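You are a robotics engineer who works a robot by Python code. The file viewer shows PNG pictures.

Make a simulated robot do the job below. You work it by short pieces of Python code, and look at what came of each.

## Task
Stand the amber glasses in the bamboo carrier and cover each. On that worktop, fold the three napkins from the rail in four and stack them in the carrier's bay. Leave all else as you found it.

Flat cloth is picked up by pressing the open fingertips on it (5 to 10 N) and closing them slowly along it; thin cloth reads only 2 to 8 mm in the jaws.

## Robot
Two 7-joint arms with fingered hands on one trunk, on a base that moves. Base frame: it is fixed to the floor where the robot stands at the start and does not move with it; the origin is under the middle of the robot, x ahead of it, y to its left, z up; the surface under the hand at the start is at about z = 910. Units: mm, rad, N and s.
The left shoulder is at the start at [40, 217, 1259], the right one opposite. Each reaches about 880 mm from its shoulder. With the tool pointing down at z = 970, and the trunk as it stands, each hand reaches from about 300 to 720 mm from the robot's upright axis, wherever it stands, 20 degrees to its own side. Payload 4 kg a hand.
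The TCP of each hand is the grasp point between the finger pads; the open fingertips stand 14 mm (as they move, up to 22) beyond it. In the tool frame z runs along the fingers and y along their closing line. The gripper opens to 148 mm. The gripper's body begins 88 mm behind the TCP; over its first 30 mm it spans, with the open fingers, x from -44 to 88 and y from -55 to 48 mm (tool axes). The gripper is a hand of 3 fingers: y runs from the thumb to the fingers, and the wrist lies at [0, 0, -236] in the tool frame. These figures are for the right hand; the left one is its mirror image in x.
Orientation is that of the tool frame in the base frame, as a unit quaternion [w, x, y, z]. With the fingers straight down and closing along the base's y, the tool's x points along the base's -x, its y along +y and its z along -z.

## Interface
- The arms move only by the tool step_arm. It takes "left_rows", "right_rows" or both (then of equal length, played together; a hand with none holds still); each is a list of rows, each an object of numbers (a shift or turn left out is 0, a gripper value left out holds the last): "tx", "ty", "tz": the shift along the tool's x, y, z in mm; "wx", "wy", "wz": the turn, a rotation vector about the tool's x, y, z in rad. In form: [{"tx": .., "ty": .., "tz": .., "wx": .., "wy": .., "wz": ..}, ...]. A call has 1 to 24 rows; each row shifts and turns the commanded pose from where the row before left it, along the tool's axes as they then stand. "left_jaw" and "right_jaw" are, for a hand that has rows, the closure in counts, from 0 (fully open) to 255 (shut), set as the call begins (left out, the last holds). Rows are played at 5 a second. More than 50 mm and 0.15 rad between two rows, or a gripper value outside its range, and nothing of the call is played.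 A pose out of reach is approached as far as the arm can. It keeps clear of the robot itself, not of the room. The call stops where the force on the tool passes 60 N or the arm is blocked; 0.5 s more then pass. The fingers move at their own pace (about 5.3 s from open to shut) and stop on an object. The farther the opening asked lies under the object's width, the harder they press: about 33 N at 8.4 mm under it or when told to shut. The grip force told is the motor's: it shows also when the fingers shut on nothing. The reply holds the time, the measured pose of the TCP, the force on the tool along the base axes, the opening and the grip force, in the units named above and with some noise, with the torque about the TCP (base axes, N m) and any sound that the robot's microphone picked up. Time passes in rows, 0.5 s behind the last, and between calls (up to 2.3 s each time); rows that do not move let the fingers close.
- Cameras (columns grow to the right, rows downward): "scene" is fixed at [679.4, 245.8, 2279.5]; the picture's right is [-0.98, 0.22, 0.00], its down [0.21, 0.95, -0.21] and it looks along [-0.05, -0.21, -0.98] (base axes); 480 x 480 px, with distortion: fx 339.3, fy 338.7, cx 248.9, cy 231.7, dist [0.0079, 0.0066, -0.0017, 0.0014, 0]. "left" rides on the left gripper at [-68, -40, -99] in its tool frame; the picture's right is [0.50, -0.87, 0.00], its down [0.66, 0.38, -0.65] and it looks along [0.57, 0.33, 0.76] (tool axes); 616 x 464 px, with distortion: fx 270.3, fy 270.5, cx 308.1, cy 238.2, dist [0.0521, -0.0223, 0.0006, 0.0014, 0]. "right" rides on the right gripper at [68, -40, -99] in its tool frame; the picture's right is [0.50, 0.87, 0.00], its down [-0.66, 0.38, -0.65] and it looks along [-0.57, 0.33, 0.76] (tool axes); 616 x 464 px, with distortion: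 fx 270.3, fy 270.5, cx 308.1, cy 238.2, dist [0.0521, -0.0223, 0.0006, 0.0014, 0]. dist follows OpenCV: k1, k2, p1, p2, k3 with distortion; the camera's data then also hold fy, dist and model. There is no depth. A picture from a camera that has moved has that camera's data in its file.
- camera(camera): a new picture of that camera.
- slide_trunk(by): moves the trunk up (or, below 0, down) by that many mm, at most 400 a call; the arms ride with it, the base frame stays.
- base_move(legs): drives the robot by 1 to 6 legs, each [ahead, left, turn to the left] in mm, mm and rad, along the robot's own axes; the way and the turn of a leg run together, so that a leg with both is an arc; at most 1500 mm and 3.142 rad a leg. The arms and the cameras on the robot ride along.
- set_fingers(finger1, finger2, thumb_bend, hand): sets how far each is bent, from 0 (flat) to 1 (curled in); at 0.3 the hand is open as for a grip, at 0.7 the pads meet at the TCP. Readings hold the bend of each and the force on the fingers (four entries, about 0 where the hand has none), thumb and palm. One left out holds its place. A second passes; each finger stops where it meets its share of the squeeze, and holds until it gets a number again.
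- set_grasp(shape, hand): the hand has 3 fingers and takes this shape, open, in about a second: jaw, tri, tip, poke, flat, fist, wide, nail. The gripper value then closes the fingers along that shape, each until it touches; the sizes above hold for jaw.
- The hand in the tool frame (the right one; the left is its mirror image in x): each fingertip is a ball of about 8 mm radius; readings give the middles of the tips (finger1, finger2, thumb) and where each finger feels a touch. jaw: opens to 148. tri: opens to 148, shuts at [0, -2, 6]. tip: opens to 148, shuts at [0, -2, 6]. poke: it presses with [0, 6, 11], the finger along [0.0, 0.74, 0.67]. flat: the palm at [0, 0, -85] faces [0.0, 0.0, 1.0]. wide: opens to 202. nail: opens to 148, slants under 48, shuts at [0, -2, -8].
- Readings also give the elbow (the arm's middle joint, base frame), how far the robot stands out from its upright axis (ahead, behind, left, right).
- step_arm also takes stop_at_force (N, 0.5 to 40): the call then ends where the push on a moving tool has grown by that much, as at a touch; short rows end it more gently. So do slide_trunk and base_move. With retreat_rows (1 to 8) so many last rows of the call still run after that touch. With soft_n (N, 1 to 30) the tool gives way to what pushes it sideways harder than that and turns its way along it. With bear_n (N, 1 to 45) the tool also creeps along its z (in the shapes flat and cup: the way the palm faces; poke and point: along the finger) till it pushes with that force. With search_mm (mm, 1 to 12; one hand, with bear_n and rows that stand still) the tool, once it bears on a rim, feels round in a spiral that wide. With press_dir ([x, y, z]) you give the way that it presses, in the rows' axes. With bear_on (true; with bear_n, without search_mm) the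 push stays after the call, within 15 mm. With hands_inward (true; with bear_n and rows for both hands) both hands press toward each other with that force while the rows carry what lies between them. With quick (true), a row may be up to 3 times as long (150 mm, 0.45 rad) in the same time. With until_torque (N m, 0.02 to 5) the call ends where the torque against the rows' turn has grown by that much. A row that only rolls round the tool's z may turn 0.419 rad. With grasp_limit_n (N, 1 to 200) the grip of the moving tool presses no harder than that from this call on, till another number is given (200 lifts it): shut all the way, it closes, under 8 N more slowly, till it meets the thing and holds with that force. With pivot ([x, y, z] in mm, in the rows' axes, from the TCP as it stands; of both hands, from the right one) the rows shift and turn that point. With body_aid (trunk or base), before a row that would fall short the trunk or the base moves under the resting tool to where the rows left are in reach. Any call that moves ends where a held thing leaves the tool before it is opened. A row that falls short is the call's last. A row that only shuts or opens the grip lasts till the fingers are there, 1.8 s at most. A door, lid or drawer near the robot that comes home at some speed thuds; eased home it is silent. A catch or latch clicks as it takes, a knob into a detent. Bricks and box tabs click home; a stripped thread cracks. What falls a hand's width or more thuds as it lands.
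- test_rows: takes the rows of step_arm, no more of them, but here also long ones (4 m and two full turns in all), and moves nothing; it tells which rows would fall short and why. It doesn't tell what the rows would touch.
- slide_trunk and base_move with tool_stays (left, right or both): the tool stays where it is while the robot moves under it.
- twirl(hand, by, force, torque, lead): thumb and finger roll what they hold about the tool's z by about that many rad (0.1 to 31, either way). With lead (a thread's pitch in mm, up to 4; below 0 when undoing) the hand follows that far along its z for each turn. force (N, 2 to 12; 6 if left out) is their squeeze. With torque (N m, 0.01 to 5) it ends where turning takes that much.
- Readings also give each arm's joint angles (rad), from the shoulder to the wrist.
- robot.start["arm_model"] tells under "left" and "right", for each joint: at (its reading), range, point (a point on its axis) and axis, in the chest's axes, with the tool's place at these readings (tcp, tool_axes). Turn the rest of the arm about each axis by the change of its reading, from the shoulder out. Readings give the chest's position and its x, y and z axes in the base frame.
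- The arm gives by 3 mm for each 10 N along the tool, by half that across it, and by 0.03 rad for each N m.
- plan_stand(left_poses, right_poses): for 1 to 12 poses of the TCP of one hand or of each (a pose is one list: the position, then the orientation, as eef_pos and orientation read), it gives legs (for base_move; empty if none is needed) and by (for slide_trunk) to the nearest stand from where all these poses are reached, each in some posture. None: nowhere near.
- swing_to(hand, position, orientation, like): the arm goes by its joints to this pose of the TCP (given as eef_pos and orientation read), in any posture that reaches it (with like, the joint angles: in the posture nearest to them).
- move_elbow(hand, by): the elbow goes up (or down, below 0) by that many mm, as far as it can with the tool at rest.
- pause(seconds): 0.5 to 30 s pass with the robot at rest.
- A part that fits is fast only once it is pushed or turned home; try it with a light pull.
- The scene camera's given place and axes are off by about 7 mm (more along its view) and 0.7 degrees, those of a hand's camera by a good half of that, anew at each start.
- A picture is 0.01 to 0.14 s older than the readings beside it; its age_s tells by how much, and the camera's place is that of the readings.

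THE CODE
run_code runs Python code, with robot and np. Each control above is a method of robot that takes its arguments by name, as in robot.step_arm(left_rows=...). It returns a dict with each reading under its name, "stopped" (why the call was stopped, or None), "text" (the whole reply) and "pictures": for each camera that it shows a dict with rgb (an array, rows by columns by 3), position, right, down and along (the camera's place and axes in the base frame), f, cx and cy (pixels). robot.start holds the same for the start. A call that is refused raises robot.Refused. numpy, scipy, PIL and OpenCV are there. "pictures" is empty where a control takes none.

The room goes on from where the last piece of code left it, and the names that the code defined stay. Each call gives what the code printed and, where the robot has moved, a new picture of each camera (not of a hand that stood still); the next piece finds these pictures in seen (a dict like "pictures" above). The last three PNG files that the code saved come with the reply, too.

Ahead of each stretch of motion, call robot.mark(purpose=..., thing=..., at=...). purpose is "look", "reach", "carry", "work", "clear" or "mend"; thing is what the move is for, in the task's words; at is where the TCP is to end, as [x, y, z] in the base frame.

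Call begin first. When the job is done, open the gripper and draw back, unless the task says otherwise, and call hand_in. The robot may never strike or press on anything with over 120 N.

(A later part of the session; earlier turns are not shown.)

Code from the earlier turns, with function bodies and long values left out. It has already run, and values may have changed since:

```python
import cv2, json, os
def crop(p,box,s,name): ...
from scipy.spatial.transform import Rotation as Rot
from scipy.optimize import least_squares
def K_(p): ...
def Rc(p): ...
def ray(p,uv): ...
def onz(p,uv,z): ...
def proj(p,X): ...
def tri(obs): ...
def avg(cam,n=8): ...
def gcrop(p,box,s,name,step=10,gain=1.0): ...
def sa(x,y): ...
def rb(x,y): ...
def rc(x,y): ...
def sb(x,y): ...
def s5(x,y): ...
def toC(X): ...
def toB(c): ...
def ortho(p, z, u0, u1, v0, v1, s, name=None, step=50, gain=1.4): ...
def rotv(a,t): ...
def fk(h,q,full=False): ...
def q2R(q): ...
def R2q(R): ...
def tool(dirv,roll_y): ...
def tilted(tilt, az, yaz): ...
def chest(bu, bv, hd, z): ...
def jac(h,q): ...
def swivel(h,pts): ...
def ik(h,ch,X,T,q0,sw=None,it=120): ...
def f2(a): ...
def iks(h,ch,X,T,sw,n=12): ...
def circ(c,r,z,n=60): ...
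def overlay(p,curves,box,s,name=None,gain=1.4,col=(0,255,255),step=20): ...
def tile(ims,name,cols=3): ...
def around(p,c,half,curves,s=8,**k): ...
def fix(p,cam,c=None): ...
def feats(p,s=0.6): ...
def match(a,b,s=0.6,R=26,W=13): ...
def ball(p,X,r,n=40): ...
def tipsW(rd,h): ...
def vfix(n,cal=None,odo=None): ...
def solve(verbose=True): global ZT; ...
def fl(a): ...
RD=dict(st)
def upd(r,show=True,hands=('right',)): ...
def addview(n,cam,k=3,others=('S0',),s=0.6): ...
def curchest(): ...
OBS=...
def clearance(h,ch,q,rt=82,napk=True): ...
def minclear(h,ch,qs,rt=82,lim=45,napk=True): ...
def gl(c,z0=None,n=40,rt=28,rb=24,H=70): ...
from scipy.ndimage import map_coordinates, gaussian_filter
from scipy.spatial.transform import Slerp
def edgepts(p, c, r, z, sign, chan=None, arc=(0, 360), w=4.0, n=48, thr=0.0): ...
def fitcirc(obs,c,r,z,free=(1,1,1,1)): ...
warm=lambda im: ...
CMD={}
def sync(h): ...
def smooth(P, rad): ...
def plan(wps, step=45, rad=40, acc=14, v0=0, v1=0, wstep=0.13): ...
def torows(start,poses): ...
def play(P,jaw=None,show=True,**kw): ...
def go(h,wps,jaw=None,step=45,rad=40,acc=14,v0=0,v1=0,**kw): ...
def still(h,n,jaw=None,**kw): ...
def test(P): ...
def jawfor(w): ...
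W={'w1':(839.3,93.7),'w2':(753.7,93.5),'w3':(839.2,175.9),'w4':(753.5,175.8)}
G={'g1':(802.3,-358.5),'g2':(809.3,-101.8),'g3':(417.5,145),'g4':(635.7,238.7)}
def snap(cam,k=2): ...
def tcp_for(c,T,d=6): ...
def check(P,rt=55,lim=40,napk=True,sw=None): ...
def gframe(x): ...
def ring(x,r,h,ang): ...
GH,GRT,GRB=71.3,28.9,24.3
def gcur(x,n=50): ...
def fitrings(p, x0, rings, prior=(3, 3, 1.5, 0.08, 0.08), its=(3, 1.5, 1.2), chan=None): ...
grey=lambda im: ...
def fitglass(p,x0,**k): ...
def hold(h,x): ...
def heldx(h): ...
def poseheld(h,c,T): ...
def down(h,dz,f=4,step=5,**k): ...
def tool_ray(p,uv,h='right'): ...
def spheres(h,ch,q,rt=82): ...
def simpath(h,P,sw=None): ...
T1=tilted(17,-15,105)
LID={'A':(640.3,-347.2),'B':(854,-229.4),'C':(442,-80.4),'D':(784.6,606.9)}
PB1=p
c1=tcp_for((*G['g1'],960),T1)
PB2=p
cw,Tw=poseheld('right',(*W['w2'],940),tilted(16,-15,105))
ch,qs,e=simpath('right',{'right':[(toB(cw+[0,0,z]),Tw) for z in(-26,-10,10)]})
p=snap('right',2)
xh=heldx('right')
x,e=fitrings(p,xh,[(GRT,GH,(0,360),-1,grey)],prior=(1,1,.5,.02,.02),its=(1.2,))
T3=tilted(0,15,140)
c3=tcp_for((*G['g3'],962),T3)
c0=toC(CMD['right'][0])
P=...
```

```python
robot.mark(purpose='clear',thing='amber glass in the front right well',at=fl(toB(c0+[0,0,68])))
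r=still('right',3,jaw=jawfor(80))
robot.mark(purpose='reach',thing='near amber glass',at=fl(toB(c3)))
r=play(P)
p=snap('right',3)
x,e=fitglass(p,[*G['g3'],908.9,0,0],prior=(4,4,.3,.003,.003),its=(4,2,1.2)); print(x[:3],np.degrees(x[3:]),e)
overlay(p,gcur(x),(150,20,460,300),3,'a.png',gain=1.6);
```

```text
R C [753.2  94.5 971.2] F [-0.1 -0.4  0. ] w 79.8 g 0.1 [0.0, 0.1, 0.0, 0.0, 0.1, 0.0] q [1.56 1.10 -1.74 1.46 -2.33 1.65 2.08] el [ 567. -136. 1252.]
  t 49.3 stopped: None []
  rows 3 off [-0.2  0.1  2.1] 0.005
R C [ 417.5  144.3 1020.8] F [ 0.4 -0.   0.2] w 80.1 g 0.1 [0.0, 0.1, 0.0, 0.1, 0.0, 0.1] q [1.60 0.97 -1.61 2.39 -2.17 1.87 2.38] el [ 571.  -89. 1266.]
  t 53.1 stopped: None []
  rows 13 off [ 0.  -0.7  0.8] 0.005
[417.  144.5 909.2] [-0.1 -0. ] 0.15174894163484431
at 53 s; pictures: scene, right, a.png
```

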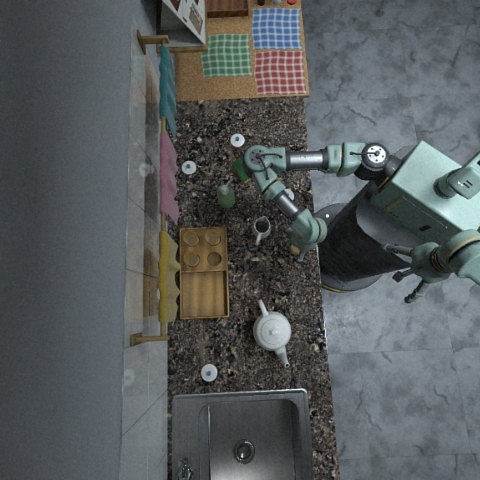

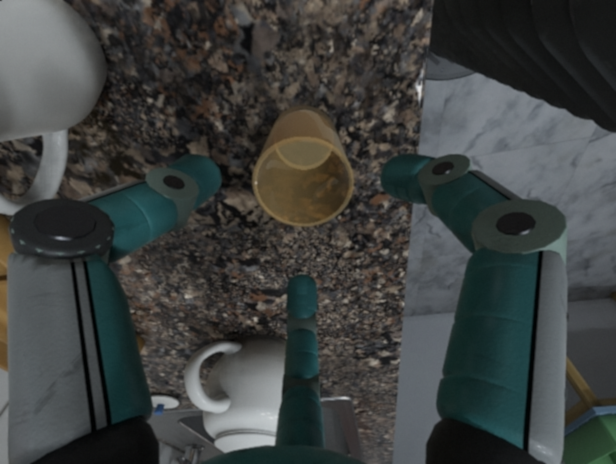

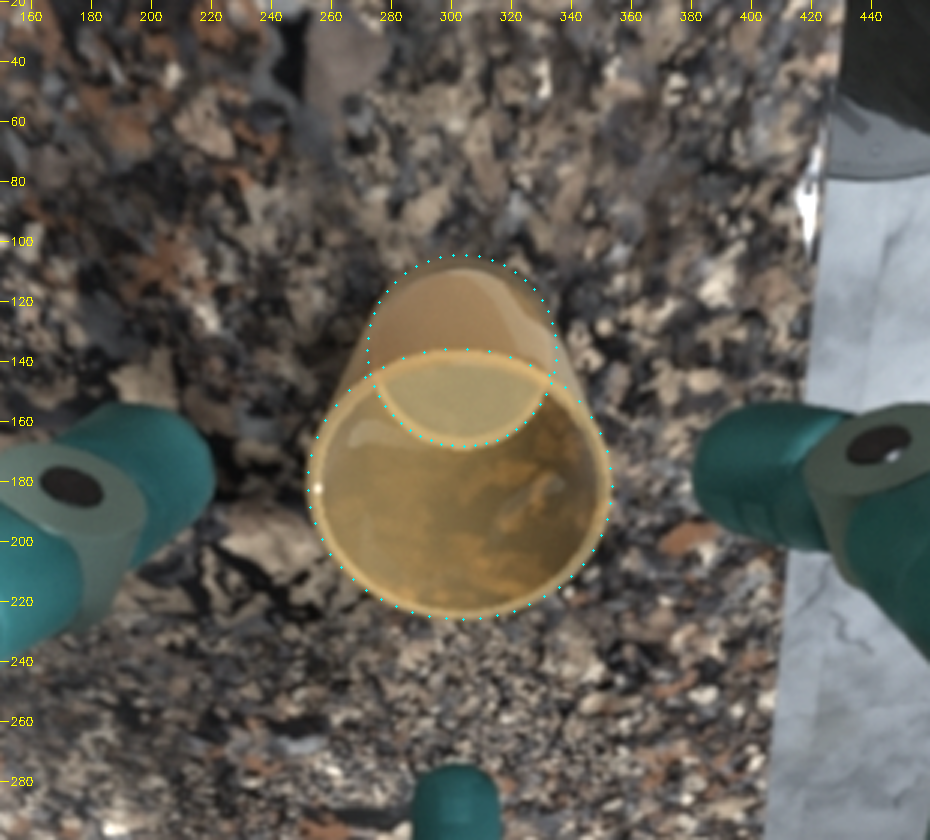

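```python
del OBS['g3']; G['g3']=(417.2,144.7)
c3=tcp_for((*G['g3'],963),T3)
r=go('right',[(c3,T3)],step=20,acc=8)
r=still('right',5,jaw=255,grasp_limit_n=10)
p=snap('right',2); x,e=fitglass(p,[*G['g3'],909,0,0],its=(1.8,1.2),prior=(2,2,.5,.03,.03)); print(x[:3],np.degrees(x[3:]),e)
hold('right',x)
cw,Tw=poseheld('right',(*W['w4'],940),tilted(0,15,135))
c0=toC(CMD['right'][0])
P=plan({'right':[(toB(c0+[0,5,55]),T3),(toB([575,190,1028]),Tw),(toB(cw+[-6,0,22]),Tw),(toB(cw),Tw)]},step=42,rad=35,acc=10,v1=5)
check(P,34)
ch,qs,e=simpath('right',{'right':[(toB(cw+[0,0,z]),Tw) for z in(-26,-10,10)]}); print(minclear('right',ch,qs,48))
```

```text
R C [417.2 144.3 969.7] F [-0.1 -0.1  0.4] w 80.1 g 0.1 [0.1, 0.0, 0.0, 0.0, 0.0, 0.0] q [1.49 0.97 -1.70 2.38 -2.29 1.77 2.43] el [ 570.  -87. 1240.]
  t 54.6 stopped: None []
  rows 5 off [ 0.  -0.4  0.7] 0.005
R C [417.3 144.2 969.4] F [ 0.2 -0.5  0.5] w 50.8 g 10.7 [8.4, 9.2, 0.0, 0.1, 8.5, 0.0] q [1.49 0.97 -1.70 2.38 -2.29 1.77 2.43] el [ 570.  -87. 1240.]
  t 57.1 stopped: None []
  rows 5 off [ 0.1 -0.5  0.4] 0.005
[417.8 146.9 909.4] [-1.5 -0.9] 0.22480311261597308
right ik 0.1 [1.61 0.79 -1.78 0.86 -1.96 1.78 1.14] {'w3': (29, 'fing', 13), 'w2': (24, 'fing', 13), 'napkin': (25, 'wrist', 13)}
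every row is in reach
right fingertips at the last pose, as now bent (base frame): [[739.0, 39.0, 997.0], [786.0, 72.0, 996.0], [790.0, 16.0, 995.0]]
{'w3': (22, 'fing', 0), 'w1': (25, 'fing', 0), 'w2': (19, 'fing', 0), 'napkin': (25, 'wrist', 0)}
at 57 s; pictures: scene, right
```

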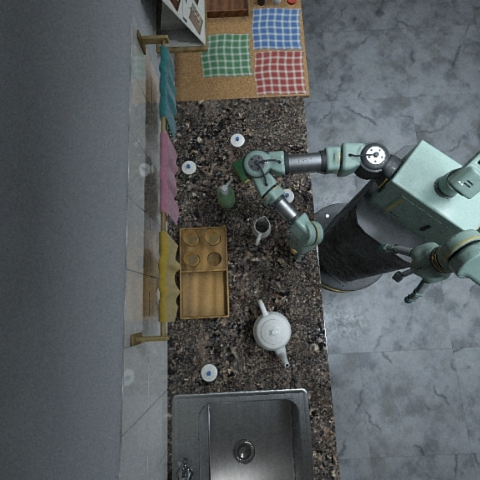

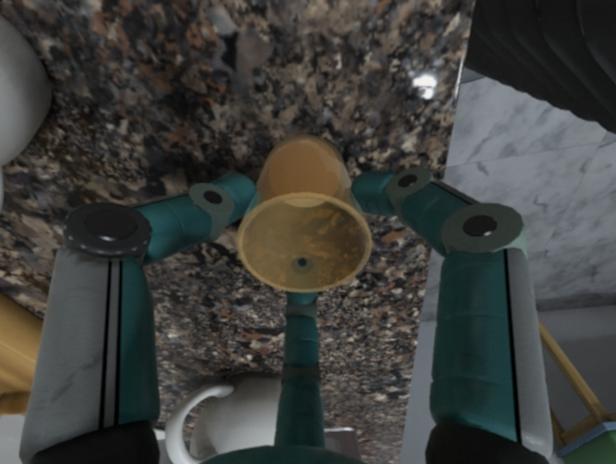

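```python
x2,e2=fitglass(p,[417,144.5,909,0,0],its=(0.9,0.8),prior=(1,1,.5,.01,.01)); print(x2[:3],np.degrees(x2[3:]),e2)
tile([overlay(p,gcur(x),(225,120,385,300),4.5,gain=1.6),overlay(p,gcur(x2),(225,120,385,300),4.5,gain=1.6)],'a.png',2)
```

```text
[416.3 145.1 910. ] [-0.1  0. ] 0.10694834498945127
at 57 s; pictures: a.png
```

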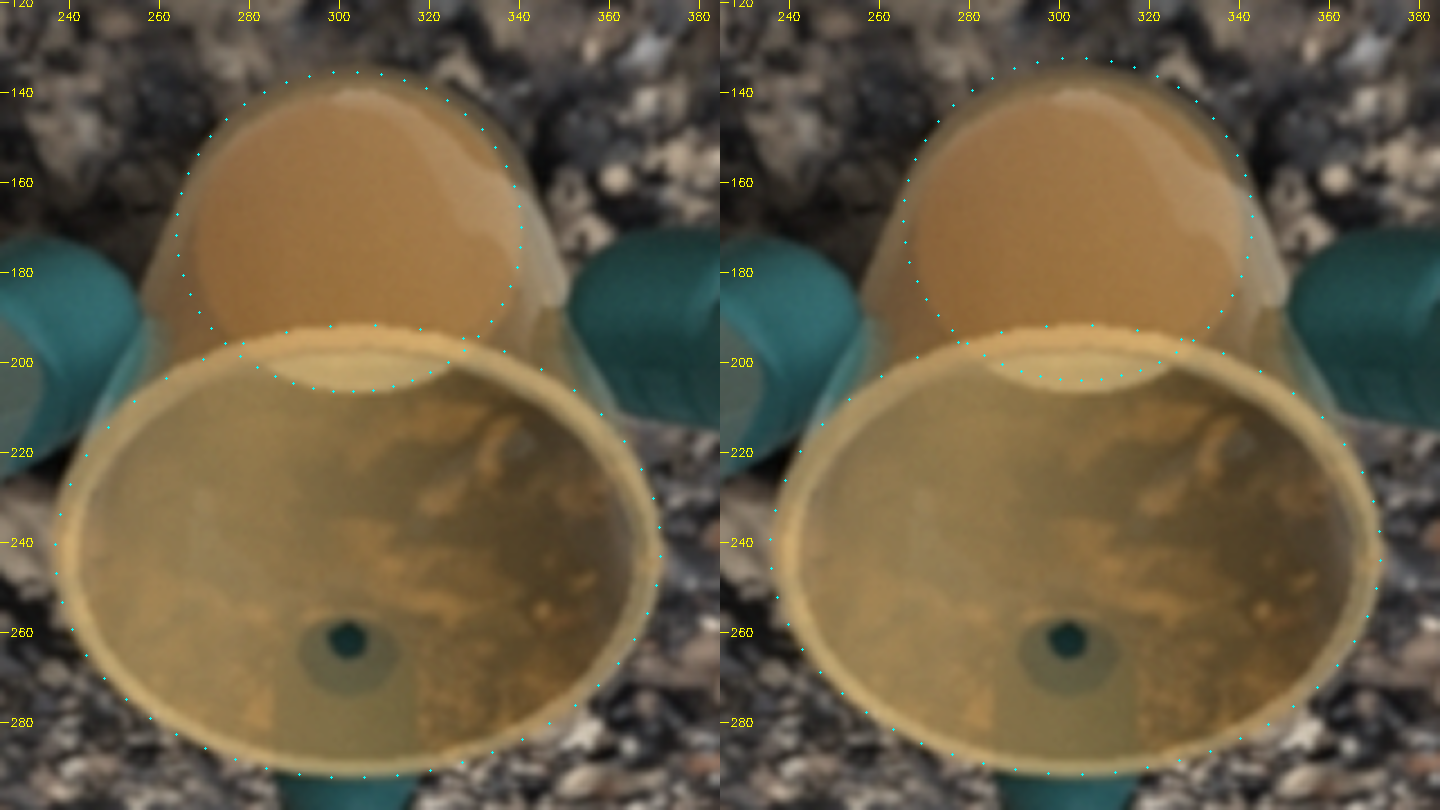

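```python
hold('right',np.r_[416.7,145.5,909.7,-0.005,-0.004])
cw,Tw=poseheld('right',(*W['w4'],940),tilted(0,15,135))
P=plan({'right':[(toB(c0+[0,5,55]),T3),(toB([575,190,1028]),Tw),(toB(cw+[-6,0,22]),Tw),(toB(cw),Tw)]},step=42,rad=35,acc=10,v1=5)
robot.mark(purpose='carry',thing='amber glass to the front left well',at=fl(toB(cw+[0,0,-25])))
r=play(P)
p=snap('right',2); xh=heldx('right'); print(xh)
overlay(p,gcur(xh)+[circ(c,28.5,933.3) for c in W.values()],(150,50,450,340),3.2,'a.png',gain=1.8);
if np.hypot(*(xh[:2]-W['w4']))<2: r=down('right',27,4,4.5); print(heldx('right'))
```

```text
R C [ 754.2  175.2 1000.5] F [-0.3 -0.1 -0.7] w 50.8 g 9.9 [8.5, 9.3, 0.0, 0.0, 8.6, 0.0] q [1.60 0.83 -1.73 0.95 -2.02 1.78 1.20] el [ 570.  -38. 1265.]
  t 60.8 stopped: None []
  rows 14 off [-0.1  0.5  0.8] 0.004
[753.4 176.1 940.8   0.    0. ]
R C [753.9 174.8 974.9] F [-0.  -0.4  1.1] w 50.4 g 9.9 [8.1, 8.7, 0.1, 0.1, 8.8, 0.1] q [1.55 0.83 -1.72 0.94 -2.01 1.72 1.22] el [ 570.  -36. 1251.]
  t 62.4 stopped: None []
  rows 6 off [-0.5  0.2  2.2] 0.004
[753.  175.7 915.2   0.    0. ]
at 62 s; pictures: scene, right, a.png
```

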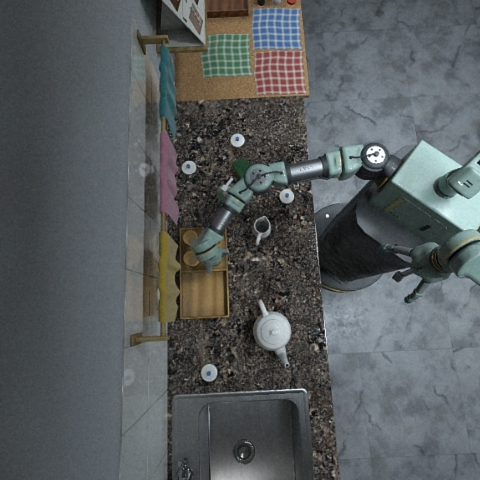

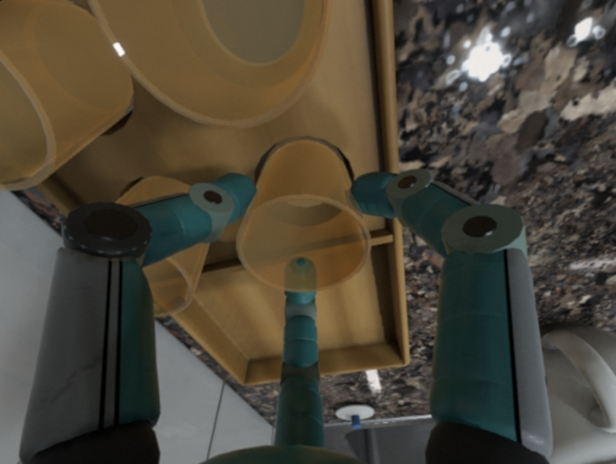

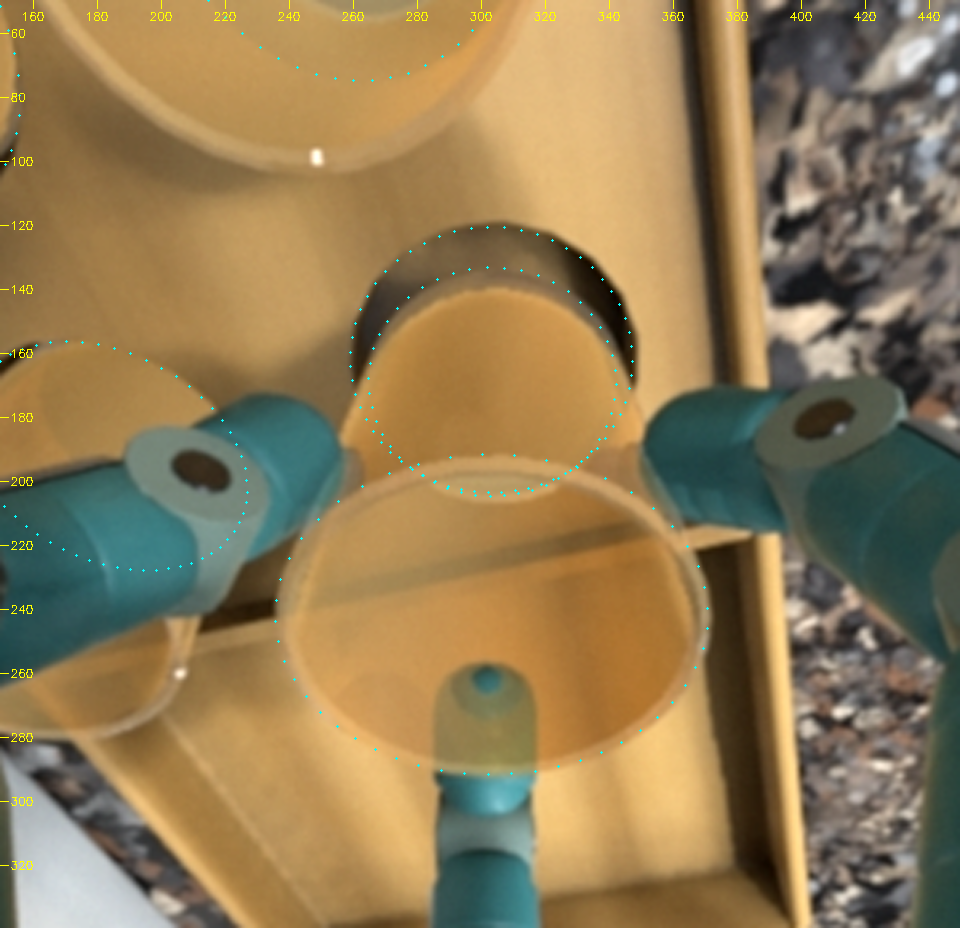

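```python
PW4=snap('right',2)
blue=lambda im: im[...,2]-im[...,0]
white=lambda im: im.min(2)
obs=[(p,edgepts(p,LID['B'],30.5,916,-1,white,w=5)) for p in (PB1,PB2,vfix('S0'),vfix('R0'))]
print('B',*fitcirc(obs,LID['B'],30.5,916))
for k in 'ACD':
    ps=[vfix(n) for n in ('S0','R0','R1','R2')]+[PW4]
    obs=[(p,edgepts(p,LID[k],30.5,916,-1,white,w=5,thr=1.5)) for p in ps]; print(k,[len(o[1]) for o in obs],*fitcirc(obs,LID[k],30.5,916))
c=(854.3,-229.3)
def lidcur(c,z=908.8): return [circ(c,30.7,z+6),circ(c,30.7,z+8.5),circ(c,6.5,z+26,24),circ(c,6.5,z+9,24)]
tile([around(p,(*c,920),42,lidcur(c),8,gain=1.2,step=10) for p in (PB1,PB2)]+[around(PW4,(*LID['D'],920),26,lidcur(LID['D']),13,gain=1.3,step=10)],'a.png',2)
```

```text
B [ 853.9 -228.7   31.5  917.9] 0.2436290314028246
A [48, 48, 0, 0, 0] [ 640.7 -346.4   31.4  917.4] 0.09309345537970588
C [48, 48, 0, 0, 0] [442.5 -80.2  31.4 917.9] 0.10836310225242551
D [48, 31, 41, 40, 33] [783.9 606.3  31.8 917.5] 0.1878914245387491
at 62 s; pictures: a.png
```

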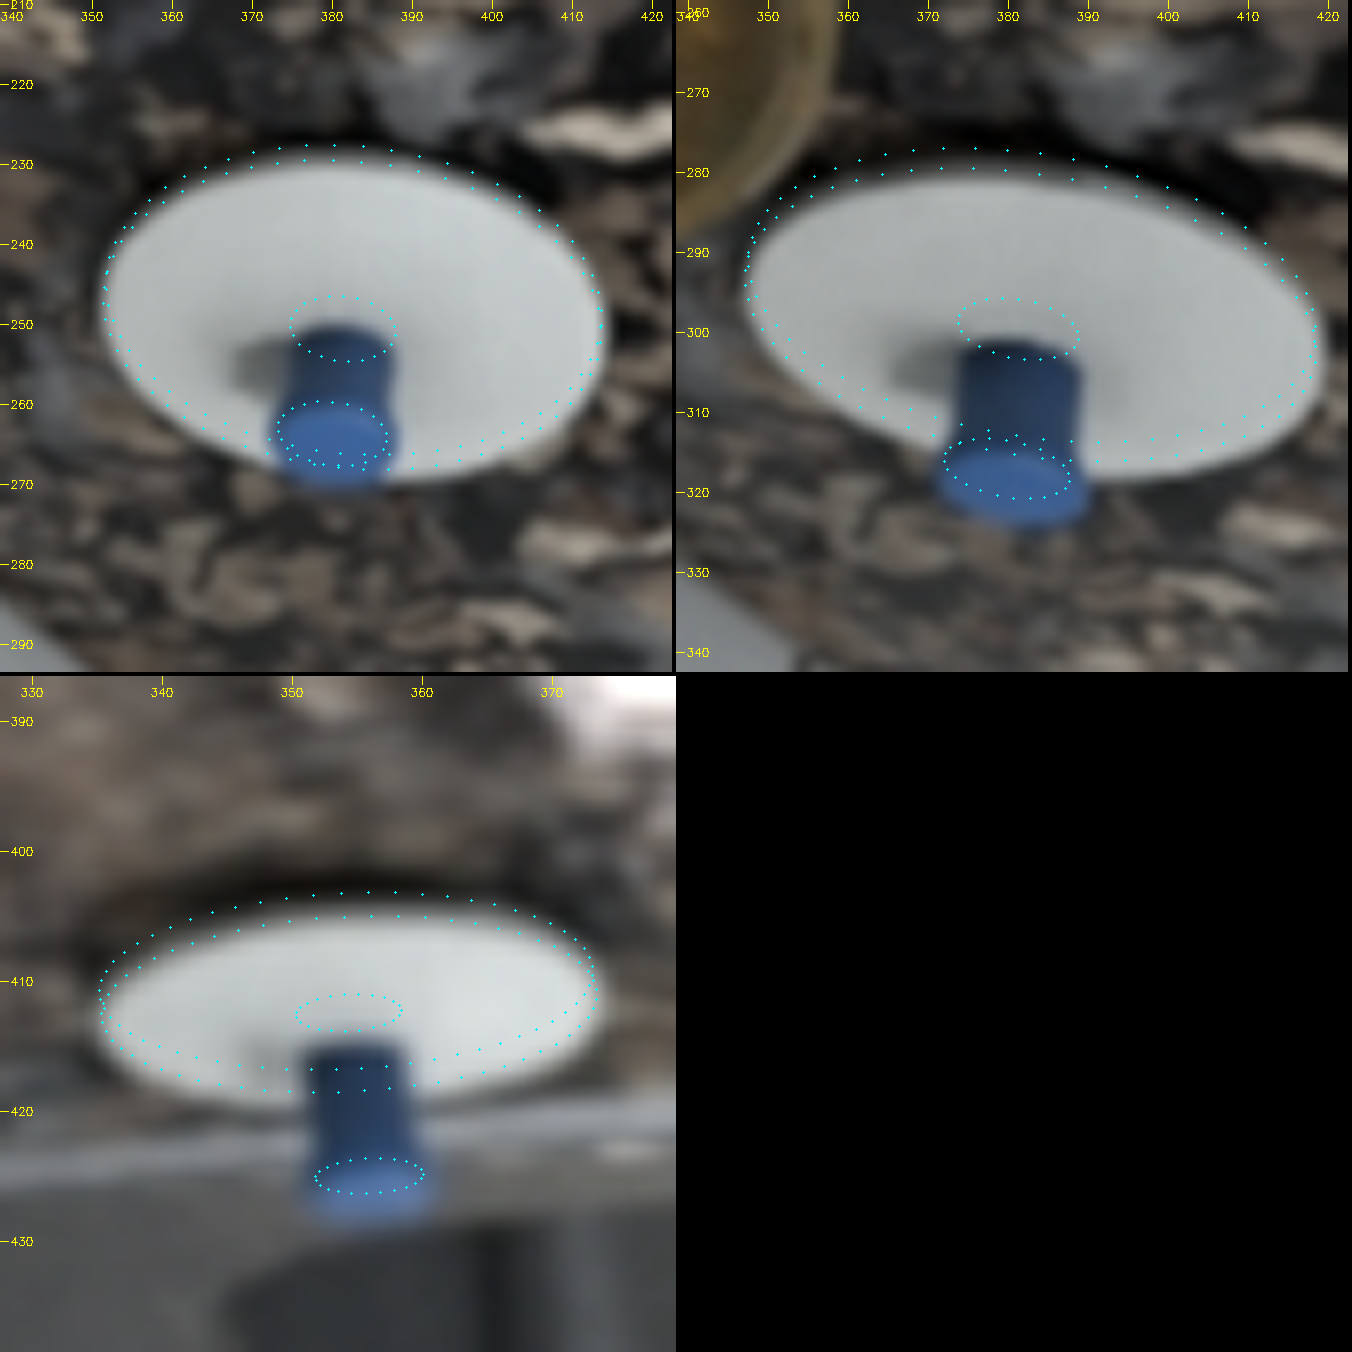

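```python
LID={'A':(640.7,-346.4),'B':(853.9,-228.9),'C':(442.4,-80.2),'D':(783.9,606.3)}
OBS['w4']=(*W['w4'],29,986)
TC=tilted(7,195,120); cC=tcp_for((*LID['C'],932.3),TC); c0=toC(CMD['right'][0])
P=plan({'right':[(toB(c0+[0,0,65]),CMD['right'][1]),(toB([560,30,1062]),tilted(4,195,125)),(toB([455,-75,1030]),TC),(toB(cC+[0,0,40]),TC)]},step=42,rad=45,acc=12)
check(P,40)
print(test({'right':P['right']+[(toB(cC),TC)]}))
q,e,p_,s=ik('right',curchest(),toB(cC),TC,simpath('right',P)[1][-1]); print(f2(q),e,toC(p_[3]))
```

```text
right ik 7.7 [1.70 1.78 -1.90 2.49 -2.20 1.81 2.08] {'jug': (25, 'fing', 10), 'w3': (24, 'fing', 0), 'w1': (33, 'fing', 0), 'w2': (21, 'fing', 0), 'w4': (1, 'fing', 0), 'napkin': (31, 'wrist', 0)}
every row is in reach
right fingertips at the last pose, as now bent (base frame): [[389.0, -149.0, 978.0], [444.0, -130.0, 970.0], [432.0, -184.0, 973.0]]
every row is in reach
right fingertips at the last pose, as now bent (base frame): [[389.0, -149.0, 938.0], [444.0, -130.0, 930.0], [432.0, -184.0, 933.0]]
[1.65 1.75 -2.05 2.48 -2.27 1.64 2.16] 0.02623986231794679 [ 458.5 -342.2 1244.7]
at 62 s; pictures: scene
```

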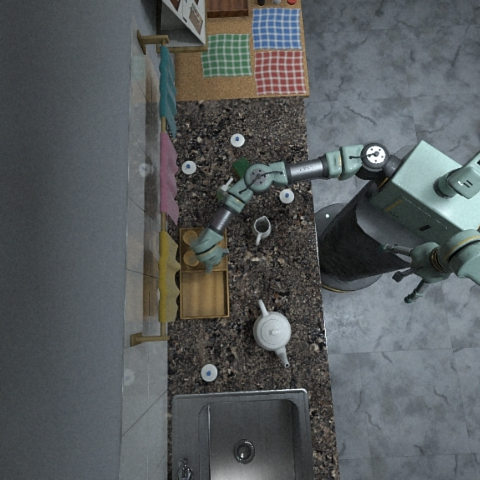

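```python
TC=tilted(9,190,120); cC=tcp_for((*LID['C'],932.5),TC)
robot.mark(purpose='clear',thing='amber glass in the front left well',at=fl(toB(c0+[0,0,45])))
X0,T0=CMD['right']
P={'right':[(X0,T0)]*3+[(X0+[0,0,z],T0) for z in (5,16,32,50)]}
r=play(P,jaw=jawfor(76))
robot.mark(purpose='reach',thing='near lid',at=fl(toB(cC)))
P=plan({'right':[(toB(c0+[-50,-30,85]),T0),(toB([570,30,1062]),tilted(5,190,125)),(toB([468,-72,1020]),TC),(toB(cC+[3,0,36]),TC)]},step=42,rad=45,acc=12,v0=15)
ch,qs,e=simpath('right',P); print(e,minclear('right',ch,qs,40))
r=play(P,jaw=jawfor(38))
LR,LZ,KR,KZ=31.0,9.7,7.6,28.7   # disc radius and height, knob top radius and height over the plug's foot
def lcur(x): t=np.linspace(0,2*np.pi,50); return [ring(x,LR,LZ,t),ring(x,KR,KZ,t[::2])]
def fitlid(p,x0,**k): return fitrings(p,np.array(x0,float),[(LR,LZ,(0,360),-1,white),(KR,KZ,(0,360),-1,blue)],**k)
p=snap('right',3); x,e=fitlid(p,[*LID['C'],908.8,0,0],prior=(3,3,.3,.003,.003)); print(x[:3],np.degrees(x[3:]),e)
overlay(p,lcur(x),(200,60,420,300),4,'a.png',gain=1.2);
```

```text
R C [ 753.8  174.1 1023.3] F [ 0.1  0.  -0.2] w 75.2 g 0.1 [0.1, 0.0, 0.0, 0.1, 0.0, 0.0] q [1.65 0.84 -1.75 0.95 -2.03 1.83 1.18] el [ 569.  -40. 1278.]
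  t 65.2 stopped: None []
  rows 7 off [-0.5 -0.6  0.6] 0.004
0.1533578376809256 {'jug': (22, 'fing', 7), 'w2': (35, 'fing', 0), 'w4': (32, 'fing', 0)}
R C [446.3 -80.5 975.6] F [ 0.5 -0.2 -0.3] w 37.4 g 0.0 [0.1, 0.0, 0.0, 0.0, 0.1, 0.0] q [1.75 1.79 -1.94 2.48 -2.17 1.83 2.02] el [ 448. -351. 1239.]
  t 68.9 stopped: None []
  rows 13 off [-0.  -0.4  1.2] 0.002
[442.3 -80.1 907.7] [-0.3 -1.6] 0.07742368061829552
at 69 s; pictures: scene, right, a.png
```

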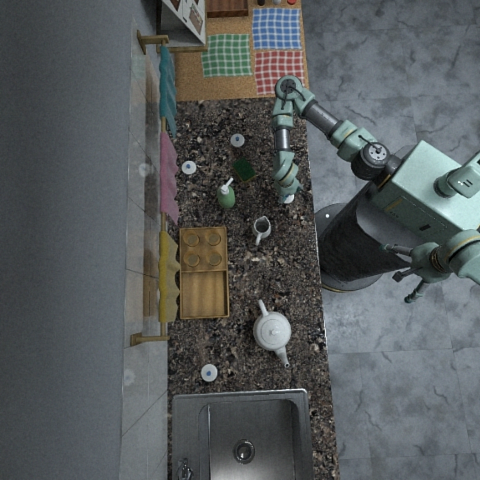

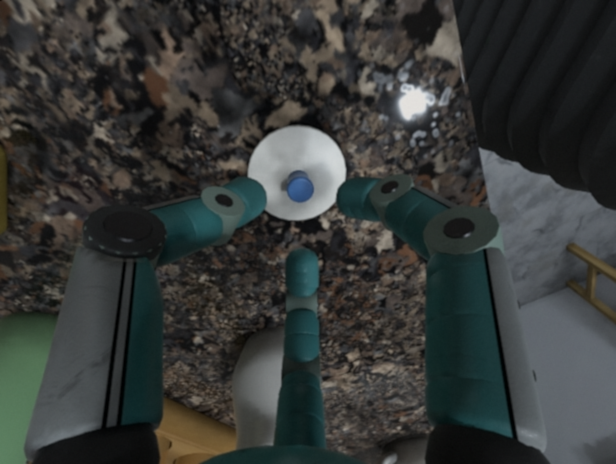

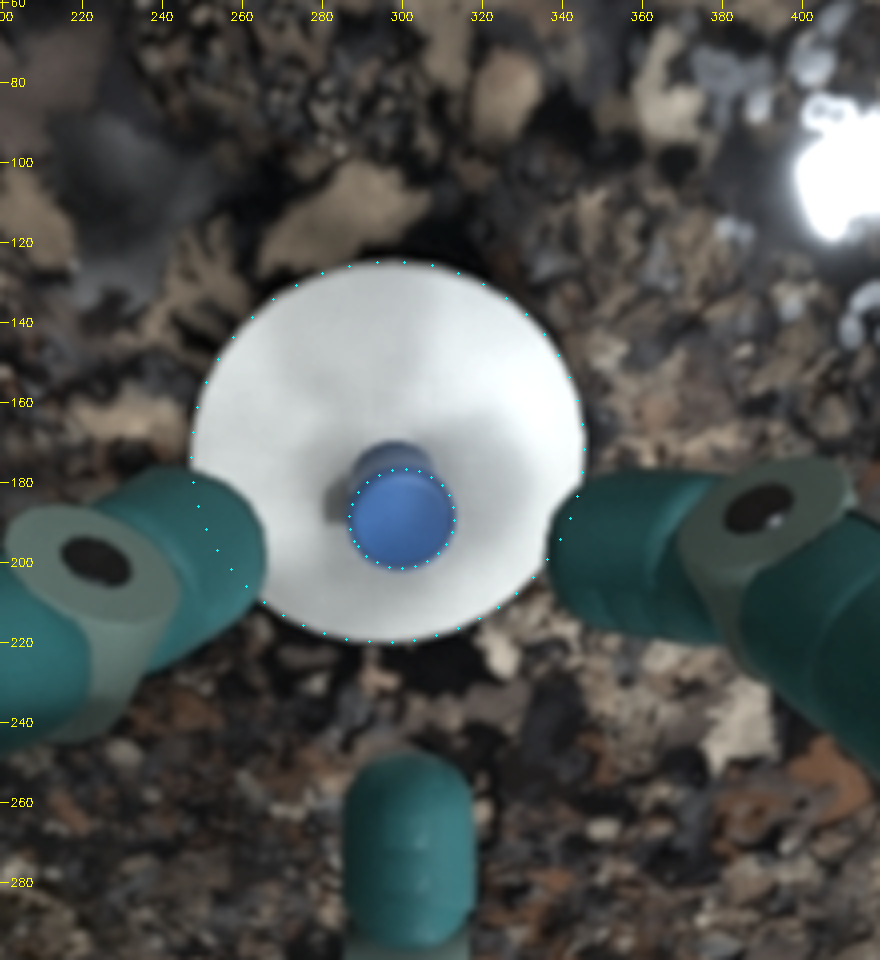

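```python
PC1=p
ob=[(p,edgepts(p,LID['C'],31,918,-1,white,w=2,thr=1.5)) for p in (PC1,vfix('S0'),vfix('R0'))]; xc,e=fitcirc(ob,LID['C'],31,918); print(xc,e)
uv=edgepts(PC1,LID['C'],7.6,936,-1,blue,w=2)
for z in (934,935,936,937,938): print(z,fitcirc([(PC1,uv)],LID['C'],7.6,z,(1,1,1,0))[0])
for z in (917,918,919): print(z,fitcirc(ob[:1],LID['C'],31,z,(1,1,1,0))[0])
for p_,uv in ((PB1,(380,265.3)),(PB2,(380.6,319.6))): print([toC(onz(p_,uv,z)) for z in (935,936,937,938)])
print(toC(onz(PC1,(297.5,169.7),922)),toC(onz(PC1,(297.5,169.7),924)))
```

```text
[442.5 -80.1  31.3 917.1] 0.1339281503238992
934 [442.5 -79.8   7.8 934. ]
935 [442.4 -80.2   7.7 935. ]
936 [442.2 -80.7   7.7 936. ]
937 [442.1 -81.1   7.6 937. ]
938 [441.9 -81.6   7.6 938. ]
917 [442.5 -80.   31.3 917. ]
918 [442.4 -80.4  31.1 918. ]
919 [442.2 -80.8  30.9 919. ]
[array([ 855.5, -227.5,  935. ]), array([ 854.7, -228.5,  936. ]), array([ 853.9, -229.6,  937. ]), array([ 853.1, -230.7,  938. ])]
[array([ 855.9, -225.7,  935. ]), array([ 854.7, -227.4,  936. ]), array([ 853.5, -229. ,  937. ]), array([ 852.3, -230.6,  938. ])]
[439.  -86.4 922. ] [438.8 -87.1 924. ]
at 69 s; pictures: none, as the robot has not moved
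```

```python
LR,LZ,KR,KZ=31.2,8.7,7.7,27.0
cC=tcp_for((442.4,-80.0,930.8),TC)
r=go('right',[(cC+[0,0,15],TC),(cC,TC)],step=16,rad=8,acc=6)
r=still('right',4,jaw=255,grasp_limit_n=8)
print(r['right_fingertips'],r.get('right_touch')); print(toC(tipsW(r,'right')))
p=snap('right',2); x,e=fitlid(p,[*LID['C'],908.8,0,0],prior=(2,2,1,.05,.05),its=(2,1.2)); print(x[:3],np.degrees(x[3:]),e)
overlay(p,lcur(x),(200,100,420,320),4,'a.png',gain=1.2);
```

```text
R C [443.5 -79.5 938.2] F [ 0.3 -0.6  0.4] w 37.4 g 0.1 [0.0, 0.0, 0.1, 0.1, 0.0, 0.1] q [1.70 1.76 -2.06 2.46 -2.22 1.66 2.12] el [ 455. -344. 1240.]
  t 70.2 stopped: None []
  rows 5 off [0.2 0.3 1.5] 0.002
R C [443.4 -79.7 938.3] F [ 0.8 -0.3  0.2] w 10.8 g 5.4 [5.8, 5.0, 0.1, 0.0, 5.1, 0.1] q [1.70 1.76 -2.06 2.46 -2.22 1.66 2.12] el [ 455. -344. 1240.]
  t 72.8 stopped: None []
  rows 4 off [0.1 0.2 1.6] 0.002
[[15.3, 9.0, 5.6], [-7.9, 4.2, 4.7], [0.9, -10.3, 5.3]] [[11.2, 6.7, 4.6], [-3.7, 3.0, 4.7], [1.7, -7.1, 5.6]]
[[425.  -79.7 935.5]
 [447.3 -72.2 932.7]
 [446.9 -89.2 932.7]]
[441.4 -80.8 910.2] [-5.5  1.2] 0.1859501305923743
at 73 s; pictures: scene, right, a.png
```

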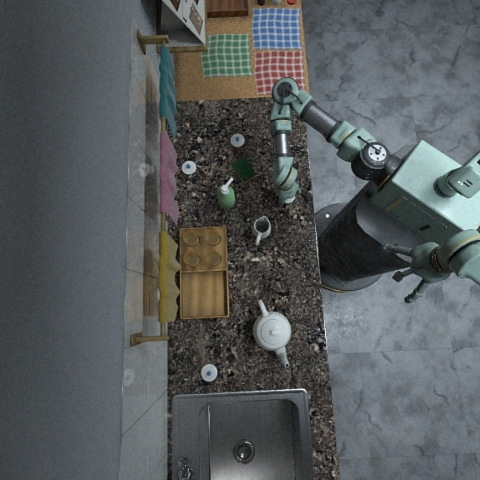

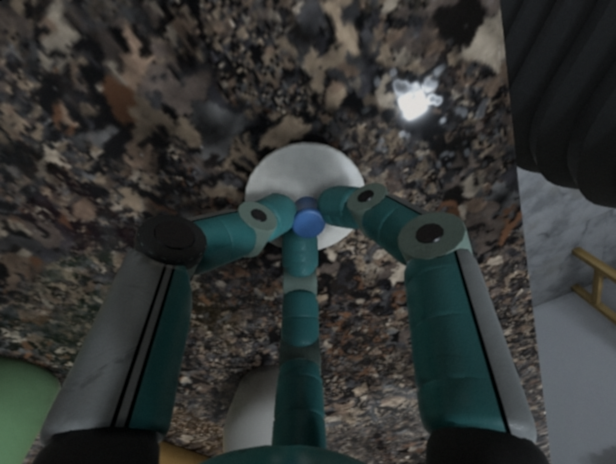

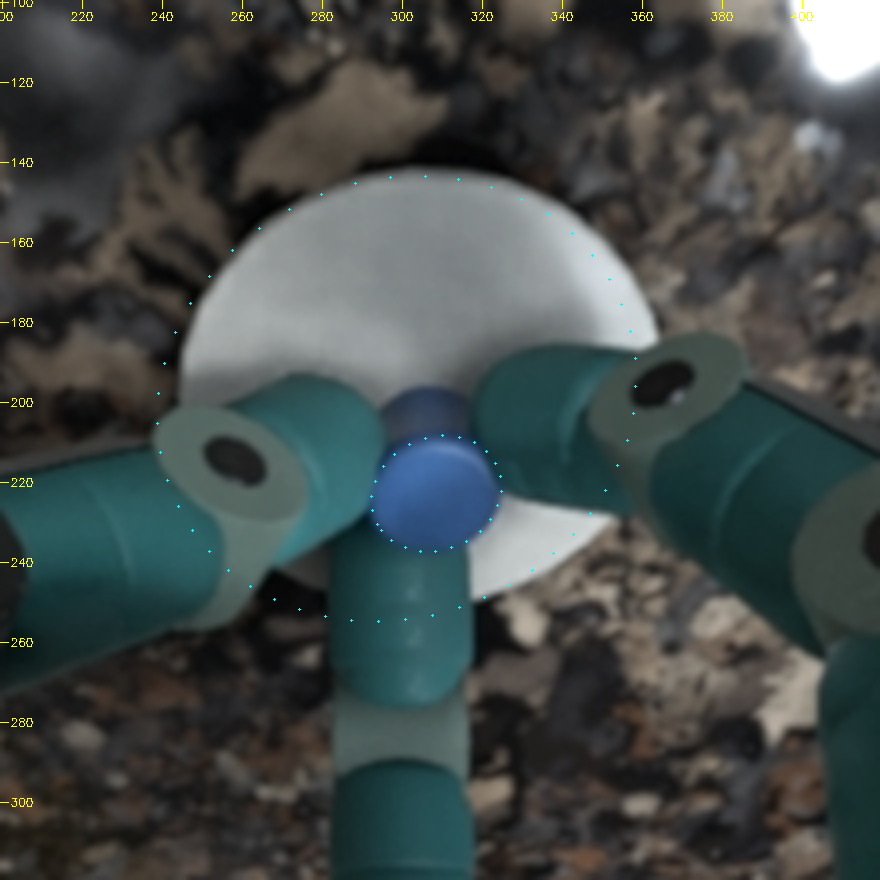

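```python
def fingermask(p):
    im=cv2.GaussianBlur(p['rgb'].astype(np.float32),(0,0),1.0); m=((im[...,1]-im[...,0])>0.14*im[...,1]+3)&(im[...,2]<im[...,1]*1.18)
    return cv2.dilate(cv2.morphologyEx(m.astype(np.uint8),cv2.MORPH_OPEN,np.ones((3,3))),np.ones((7,7)))>0
def fitlid2(p,x0,prior=(4,4,1.2,.15,.15),its=(5,3,1.5,1.2),ret=False):
    x0=np.array(x0,float); x=x0.copy(); im=p['rgb'].astype(float); fm=fingermask(p)
    gw=gaussian_filter(white(im),.6); gb=gaussian_filter(blue(im),.6)
    for w in its:
        obs=[]
        for r,h,g,thr,ww in ((LR,LZ,gw,18,w),(KR,KZ,gb,10,min(w,1.6))):
            uvs=[]
            for a in np.radians(np.arange(0,360,4. if r>20 else 12.)):
                uv=proj(p,ring(x,r+np.linspace(-ww,ww,41),h,np.full(41,a)))
                v=map_coordinates(g,[uv[:,1],uv[:,0]],order=3,prefilter=False); ds=np.linalg.norm(uv[1]-uv[0]); d=-np.gradient(v)/ds; i=d.argmax()
                if 0<i<40 and d[i]*2.5>thr and (r<20 or not fm[int(round(uv[i,1])),int(round(uv[i,0]))]): uvs.append(uv[i])
            obs.append((r,h,np.array(uvs).reshape(-1,2)))
        def res(y):
            c,a,b,n=gframe(y); o=[(y-x0)/np.array(prior)*0.4]; cp=toC(p['position'])
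            for r,h,uv in obs:
                if len(uv)==0: continue
                d=toC(ray(p,uv)); t=((c+n*h-cp)@n)/(d@n); Q=cp+d*t[:,None]-(c+n*h); o.append(np.linalg.norm(Q,axis=1)-r)
            return np.concatenate(o)
        x=least_squares(res,x,loss='soft_l1' if w>2 else 'cauchy',f_scale=0.4,x_scale=[1,1,1,.02,.02]).x
    print('lid',x[:3],'lean',np.degrees(x[3:]),'res',round(np.median(np.abs(res(x))),2),[len(o[2]) for o in obs]); return x
def tipcentre(h='right'):
    t=toC(tipsW(RD,h)); A=2*(t[1:,:2]-t[0,:2]); b=(t[1:,:2]**2).sum(1)-(t[0,:2]**2).sum(); return np.linalg.solve(A,b)
print(tipcentre())
x=fitlid2(p,[*tipcentre(),909,0,0])
overlay(p,lcur(x),(220,120,400,290),5,'a.png',gain=1.2);
```

```text
[437.7 -80.5]
lid [437.8 -80.2 910. ] lean [ 2.6 -0.4] res 0.17 [50, 30]
at 73 s; pictures: a.png
```

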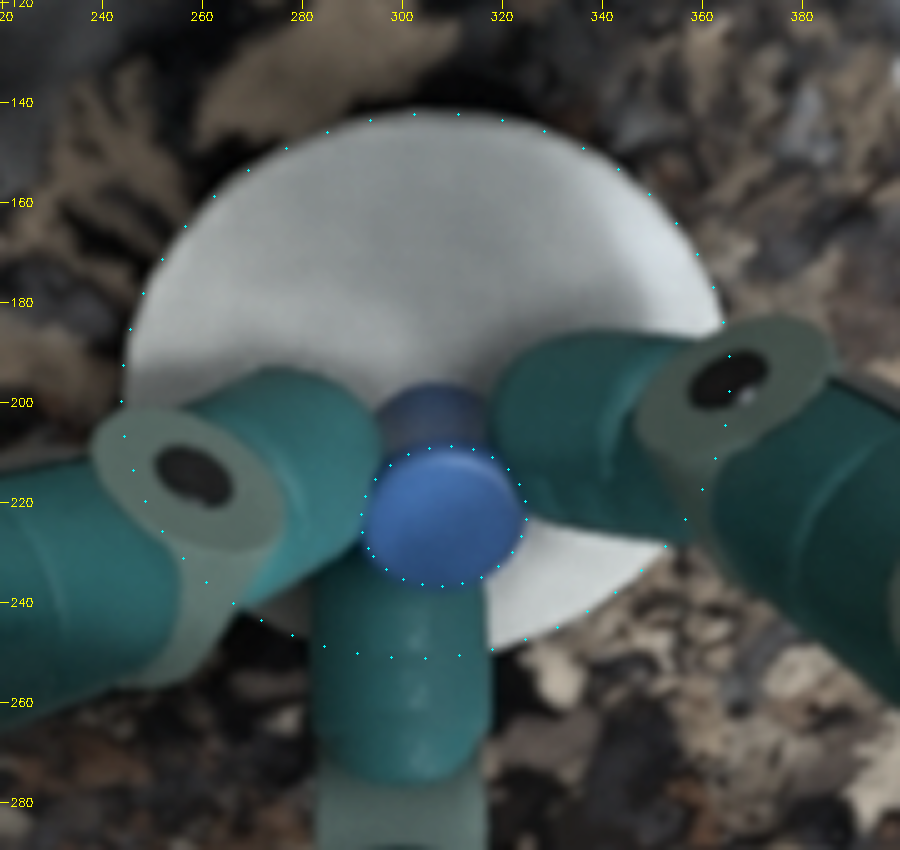

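```python
hold('right',x); RIM=986.3
cw,Tw=poseheld('right',(753.2,93.4,RIM+9),tilted(6.5,190,120)); c0=toC(CMD['right'][0])
P=plan({'right':[(toB(c0+[8,0,60]),TC),(toB([500,-45,1062]),TC),(toB([690,62,1058]),Tw),(toB(cw+[0,0,14]),Tw),(toB(cw),Tw)]},step=42,rad=40,acc=10,v1=4)
check(P,15)
robot.mark(purpose='carry',thing='lid to the front right glass',at=fl(toB(cw+[0,0,-16])))
r=play(P)
p=snap('right',3); x=fitlid2(p,heldx('right'),its=(2,1.2))
def rimcur(c): return [circ(c,GRT,RIM,60)]
overlay(p,lcur(x)+[q for c in W.values() for q in rimcur(c)],(120,60,480,380),3.5,'a.png',gain=1.4);
```

```text
right ik 0.1 [1.66 0.94 -1.77 0.91 -2.04 1.95 1.23] {'w2': (22, 'fing', 14), 'napkin': (4, 'wrist', 14)}
every row is in reach
right fingertips at the last pose, as now bent (base frame): [[744.0, -34.0, 1021.0], [768.0, -30.0, 1019.0], [765.0, -47.0, 1020.0]]
R C [ 757.2   94.3 1024.8] F [ 0.2 -0.3 -0.2] w 10.1 g 8.4 [8.3, 6.6, 0.0, 0.0, 6.6, 0.1] q [1.66 0.97 -1.75 0.96 -2.06 1.97 1.25] el [ 571.  -88. 1275.]
  t 77.1 stopped: None []
  rows 15 off [-0.4  0.1  0.9] 0.002
lid [751.6  93.2 996.6] lean [1.6 0.9] res 0.12 [50, 29]
at 77 s; pictures: scene, right, a.png
```

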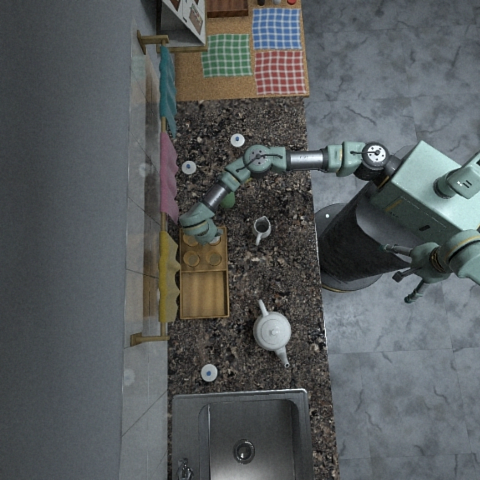

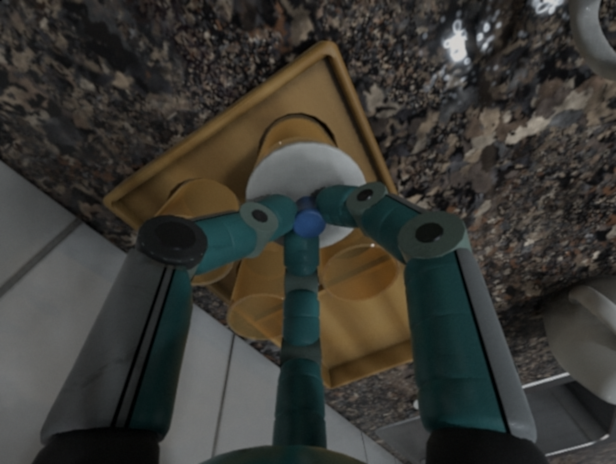

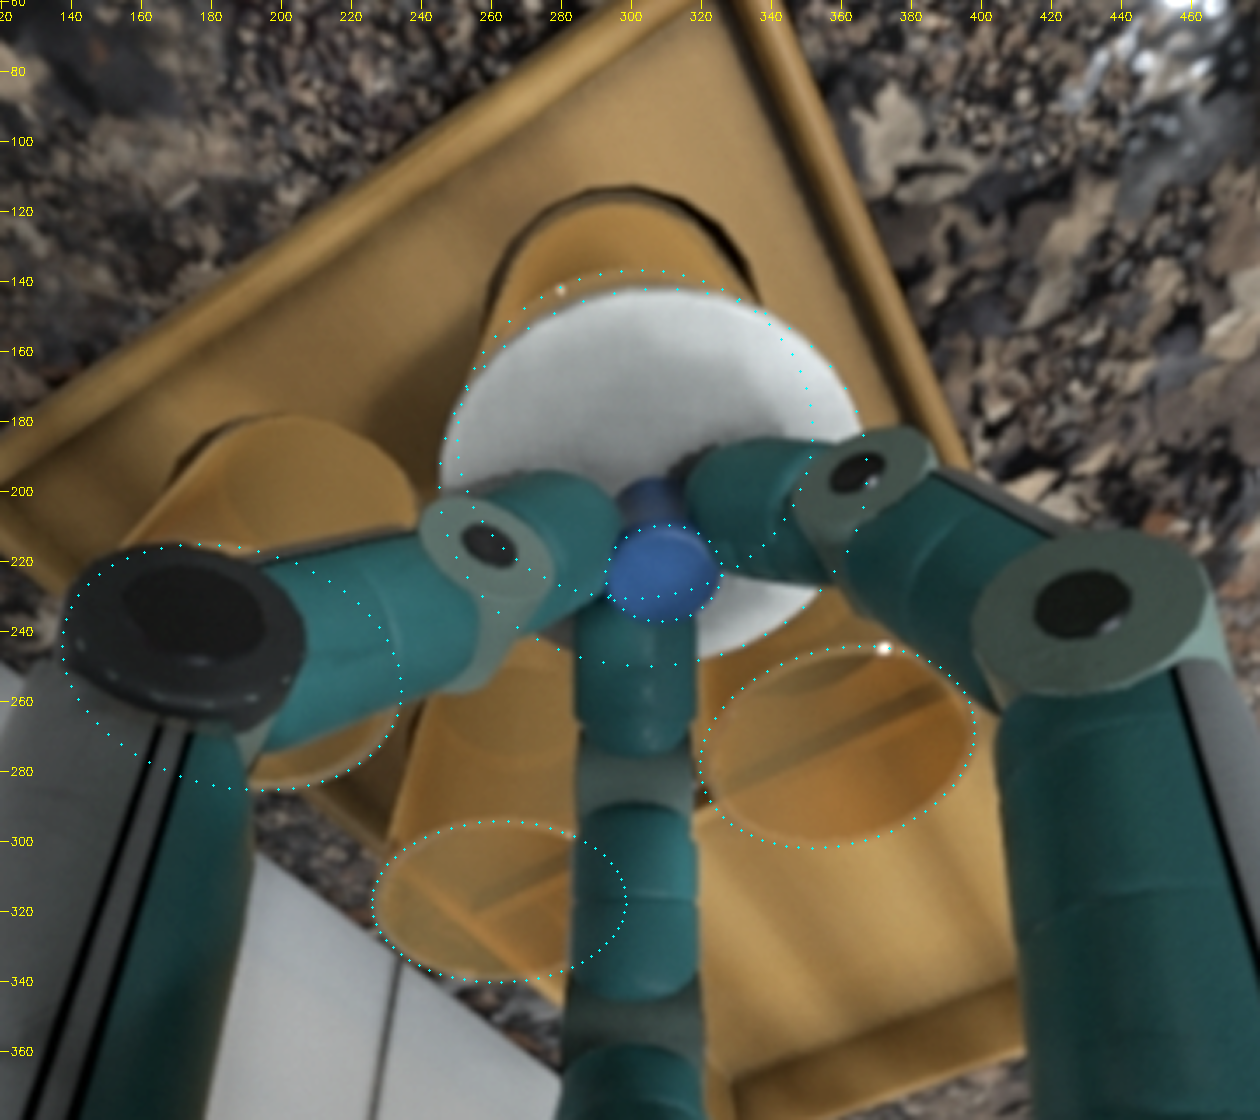

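```python
def seat(h,x,c,zfoot,f=3):
    hold(h,x); off=np.array(RD[h+'_eef_pos'])-CMD[h][0]
    cw,Tw=poseheld(h,(c[0],c[1],RIM+3),CMD[h][1]); cw=cw-toC(off)*[.7,.7,1]
    X0,T0=CMD[h]; Tm=Slerp([0,1],Rot.from_matrix([T0,Tw]))(.5).as_matrix(); X=toB(cw)
    n=int(np.ceil((RIM+3-zfoot)/3)); P={h:[((X0+X)/2,Tm),(X,Tw)]+[(X-[0,0,(RIM+3-zfoot)*(i+1)/n],Tw) for i in range(n)]}
    r=play(P,stop_at_force=f); print('lid at',heldx(h)); return r
r=seat('right',x,(753.5,93.4),RIM-9)
p=snap('right',2); x=fitlid2(p,heldx('right'),its=(2,1.2))
overlay(p,lcur(x),(200,90,420,300),4,'a.png',gain=1.4);
```

```text
R C [ 757.5   94.1 1007.7] F [0.8 0.1 2.1] w 10.1 g 8.0 [8.3, 8.5, 0.1, 0.0, 6.6, 0.0] q [1.62 1.00 -1.71 1.03 -2.06 1.89 1.32] el [ 571.  -98. 1265.]
  t 78.6 stopped: None []
  rows 6 off [-1.   0.2  3. ] 0.003
lid at [752.8  93.5 979.4  -0.    0. ]
lid [753.   93.5 979.4] lean [-0.5 -0.3] res 0.12 [49, 29]
at 79 s; pictures: scene, right, a.png
```

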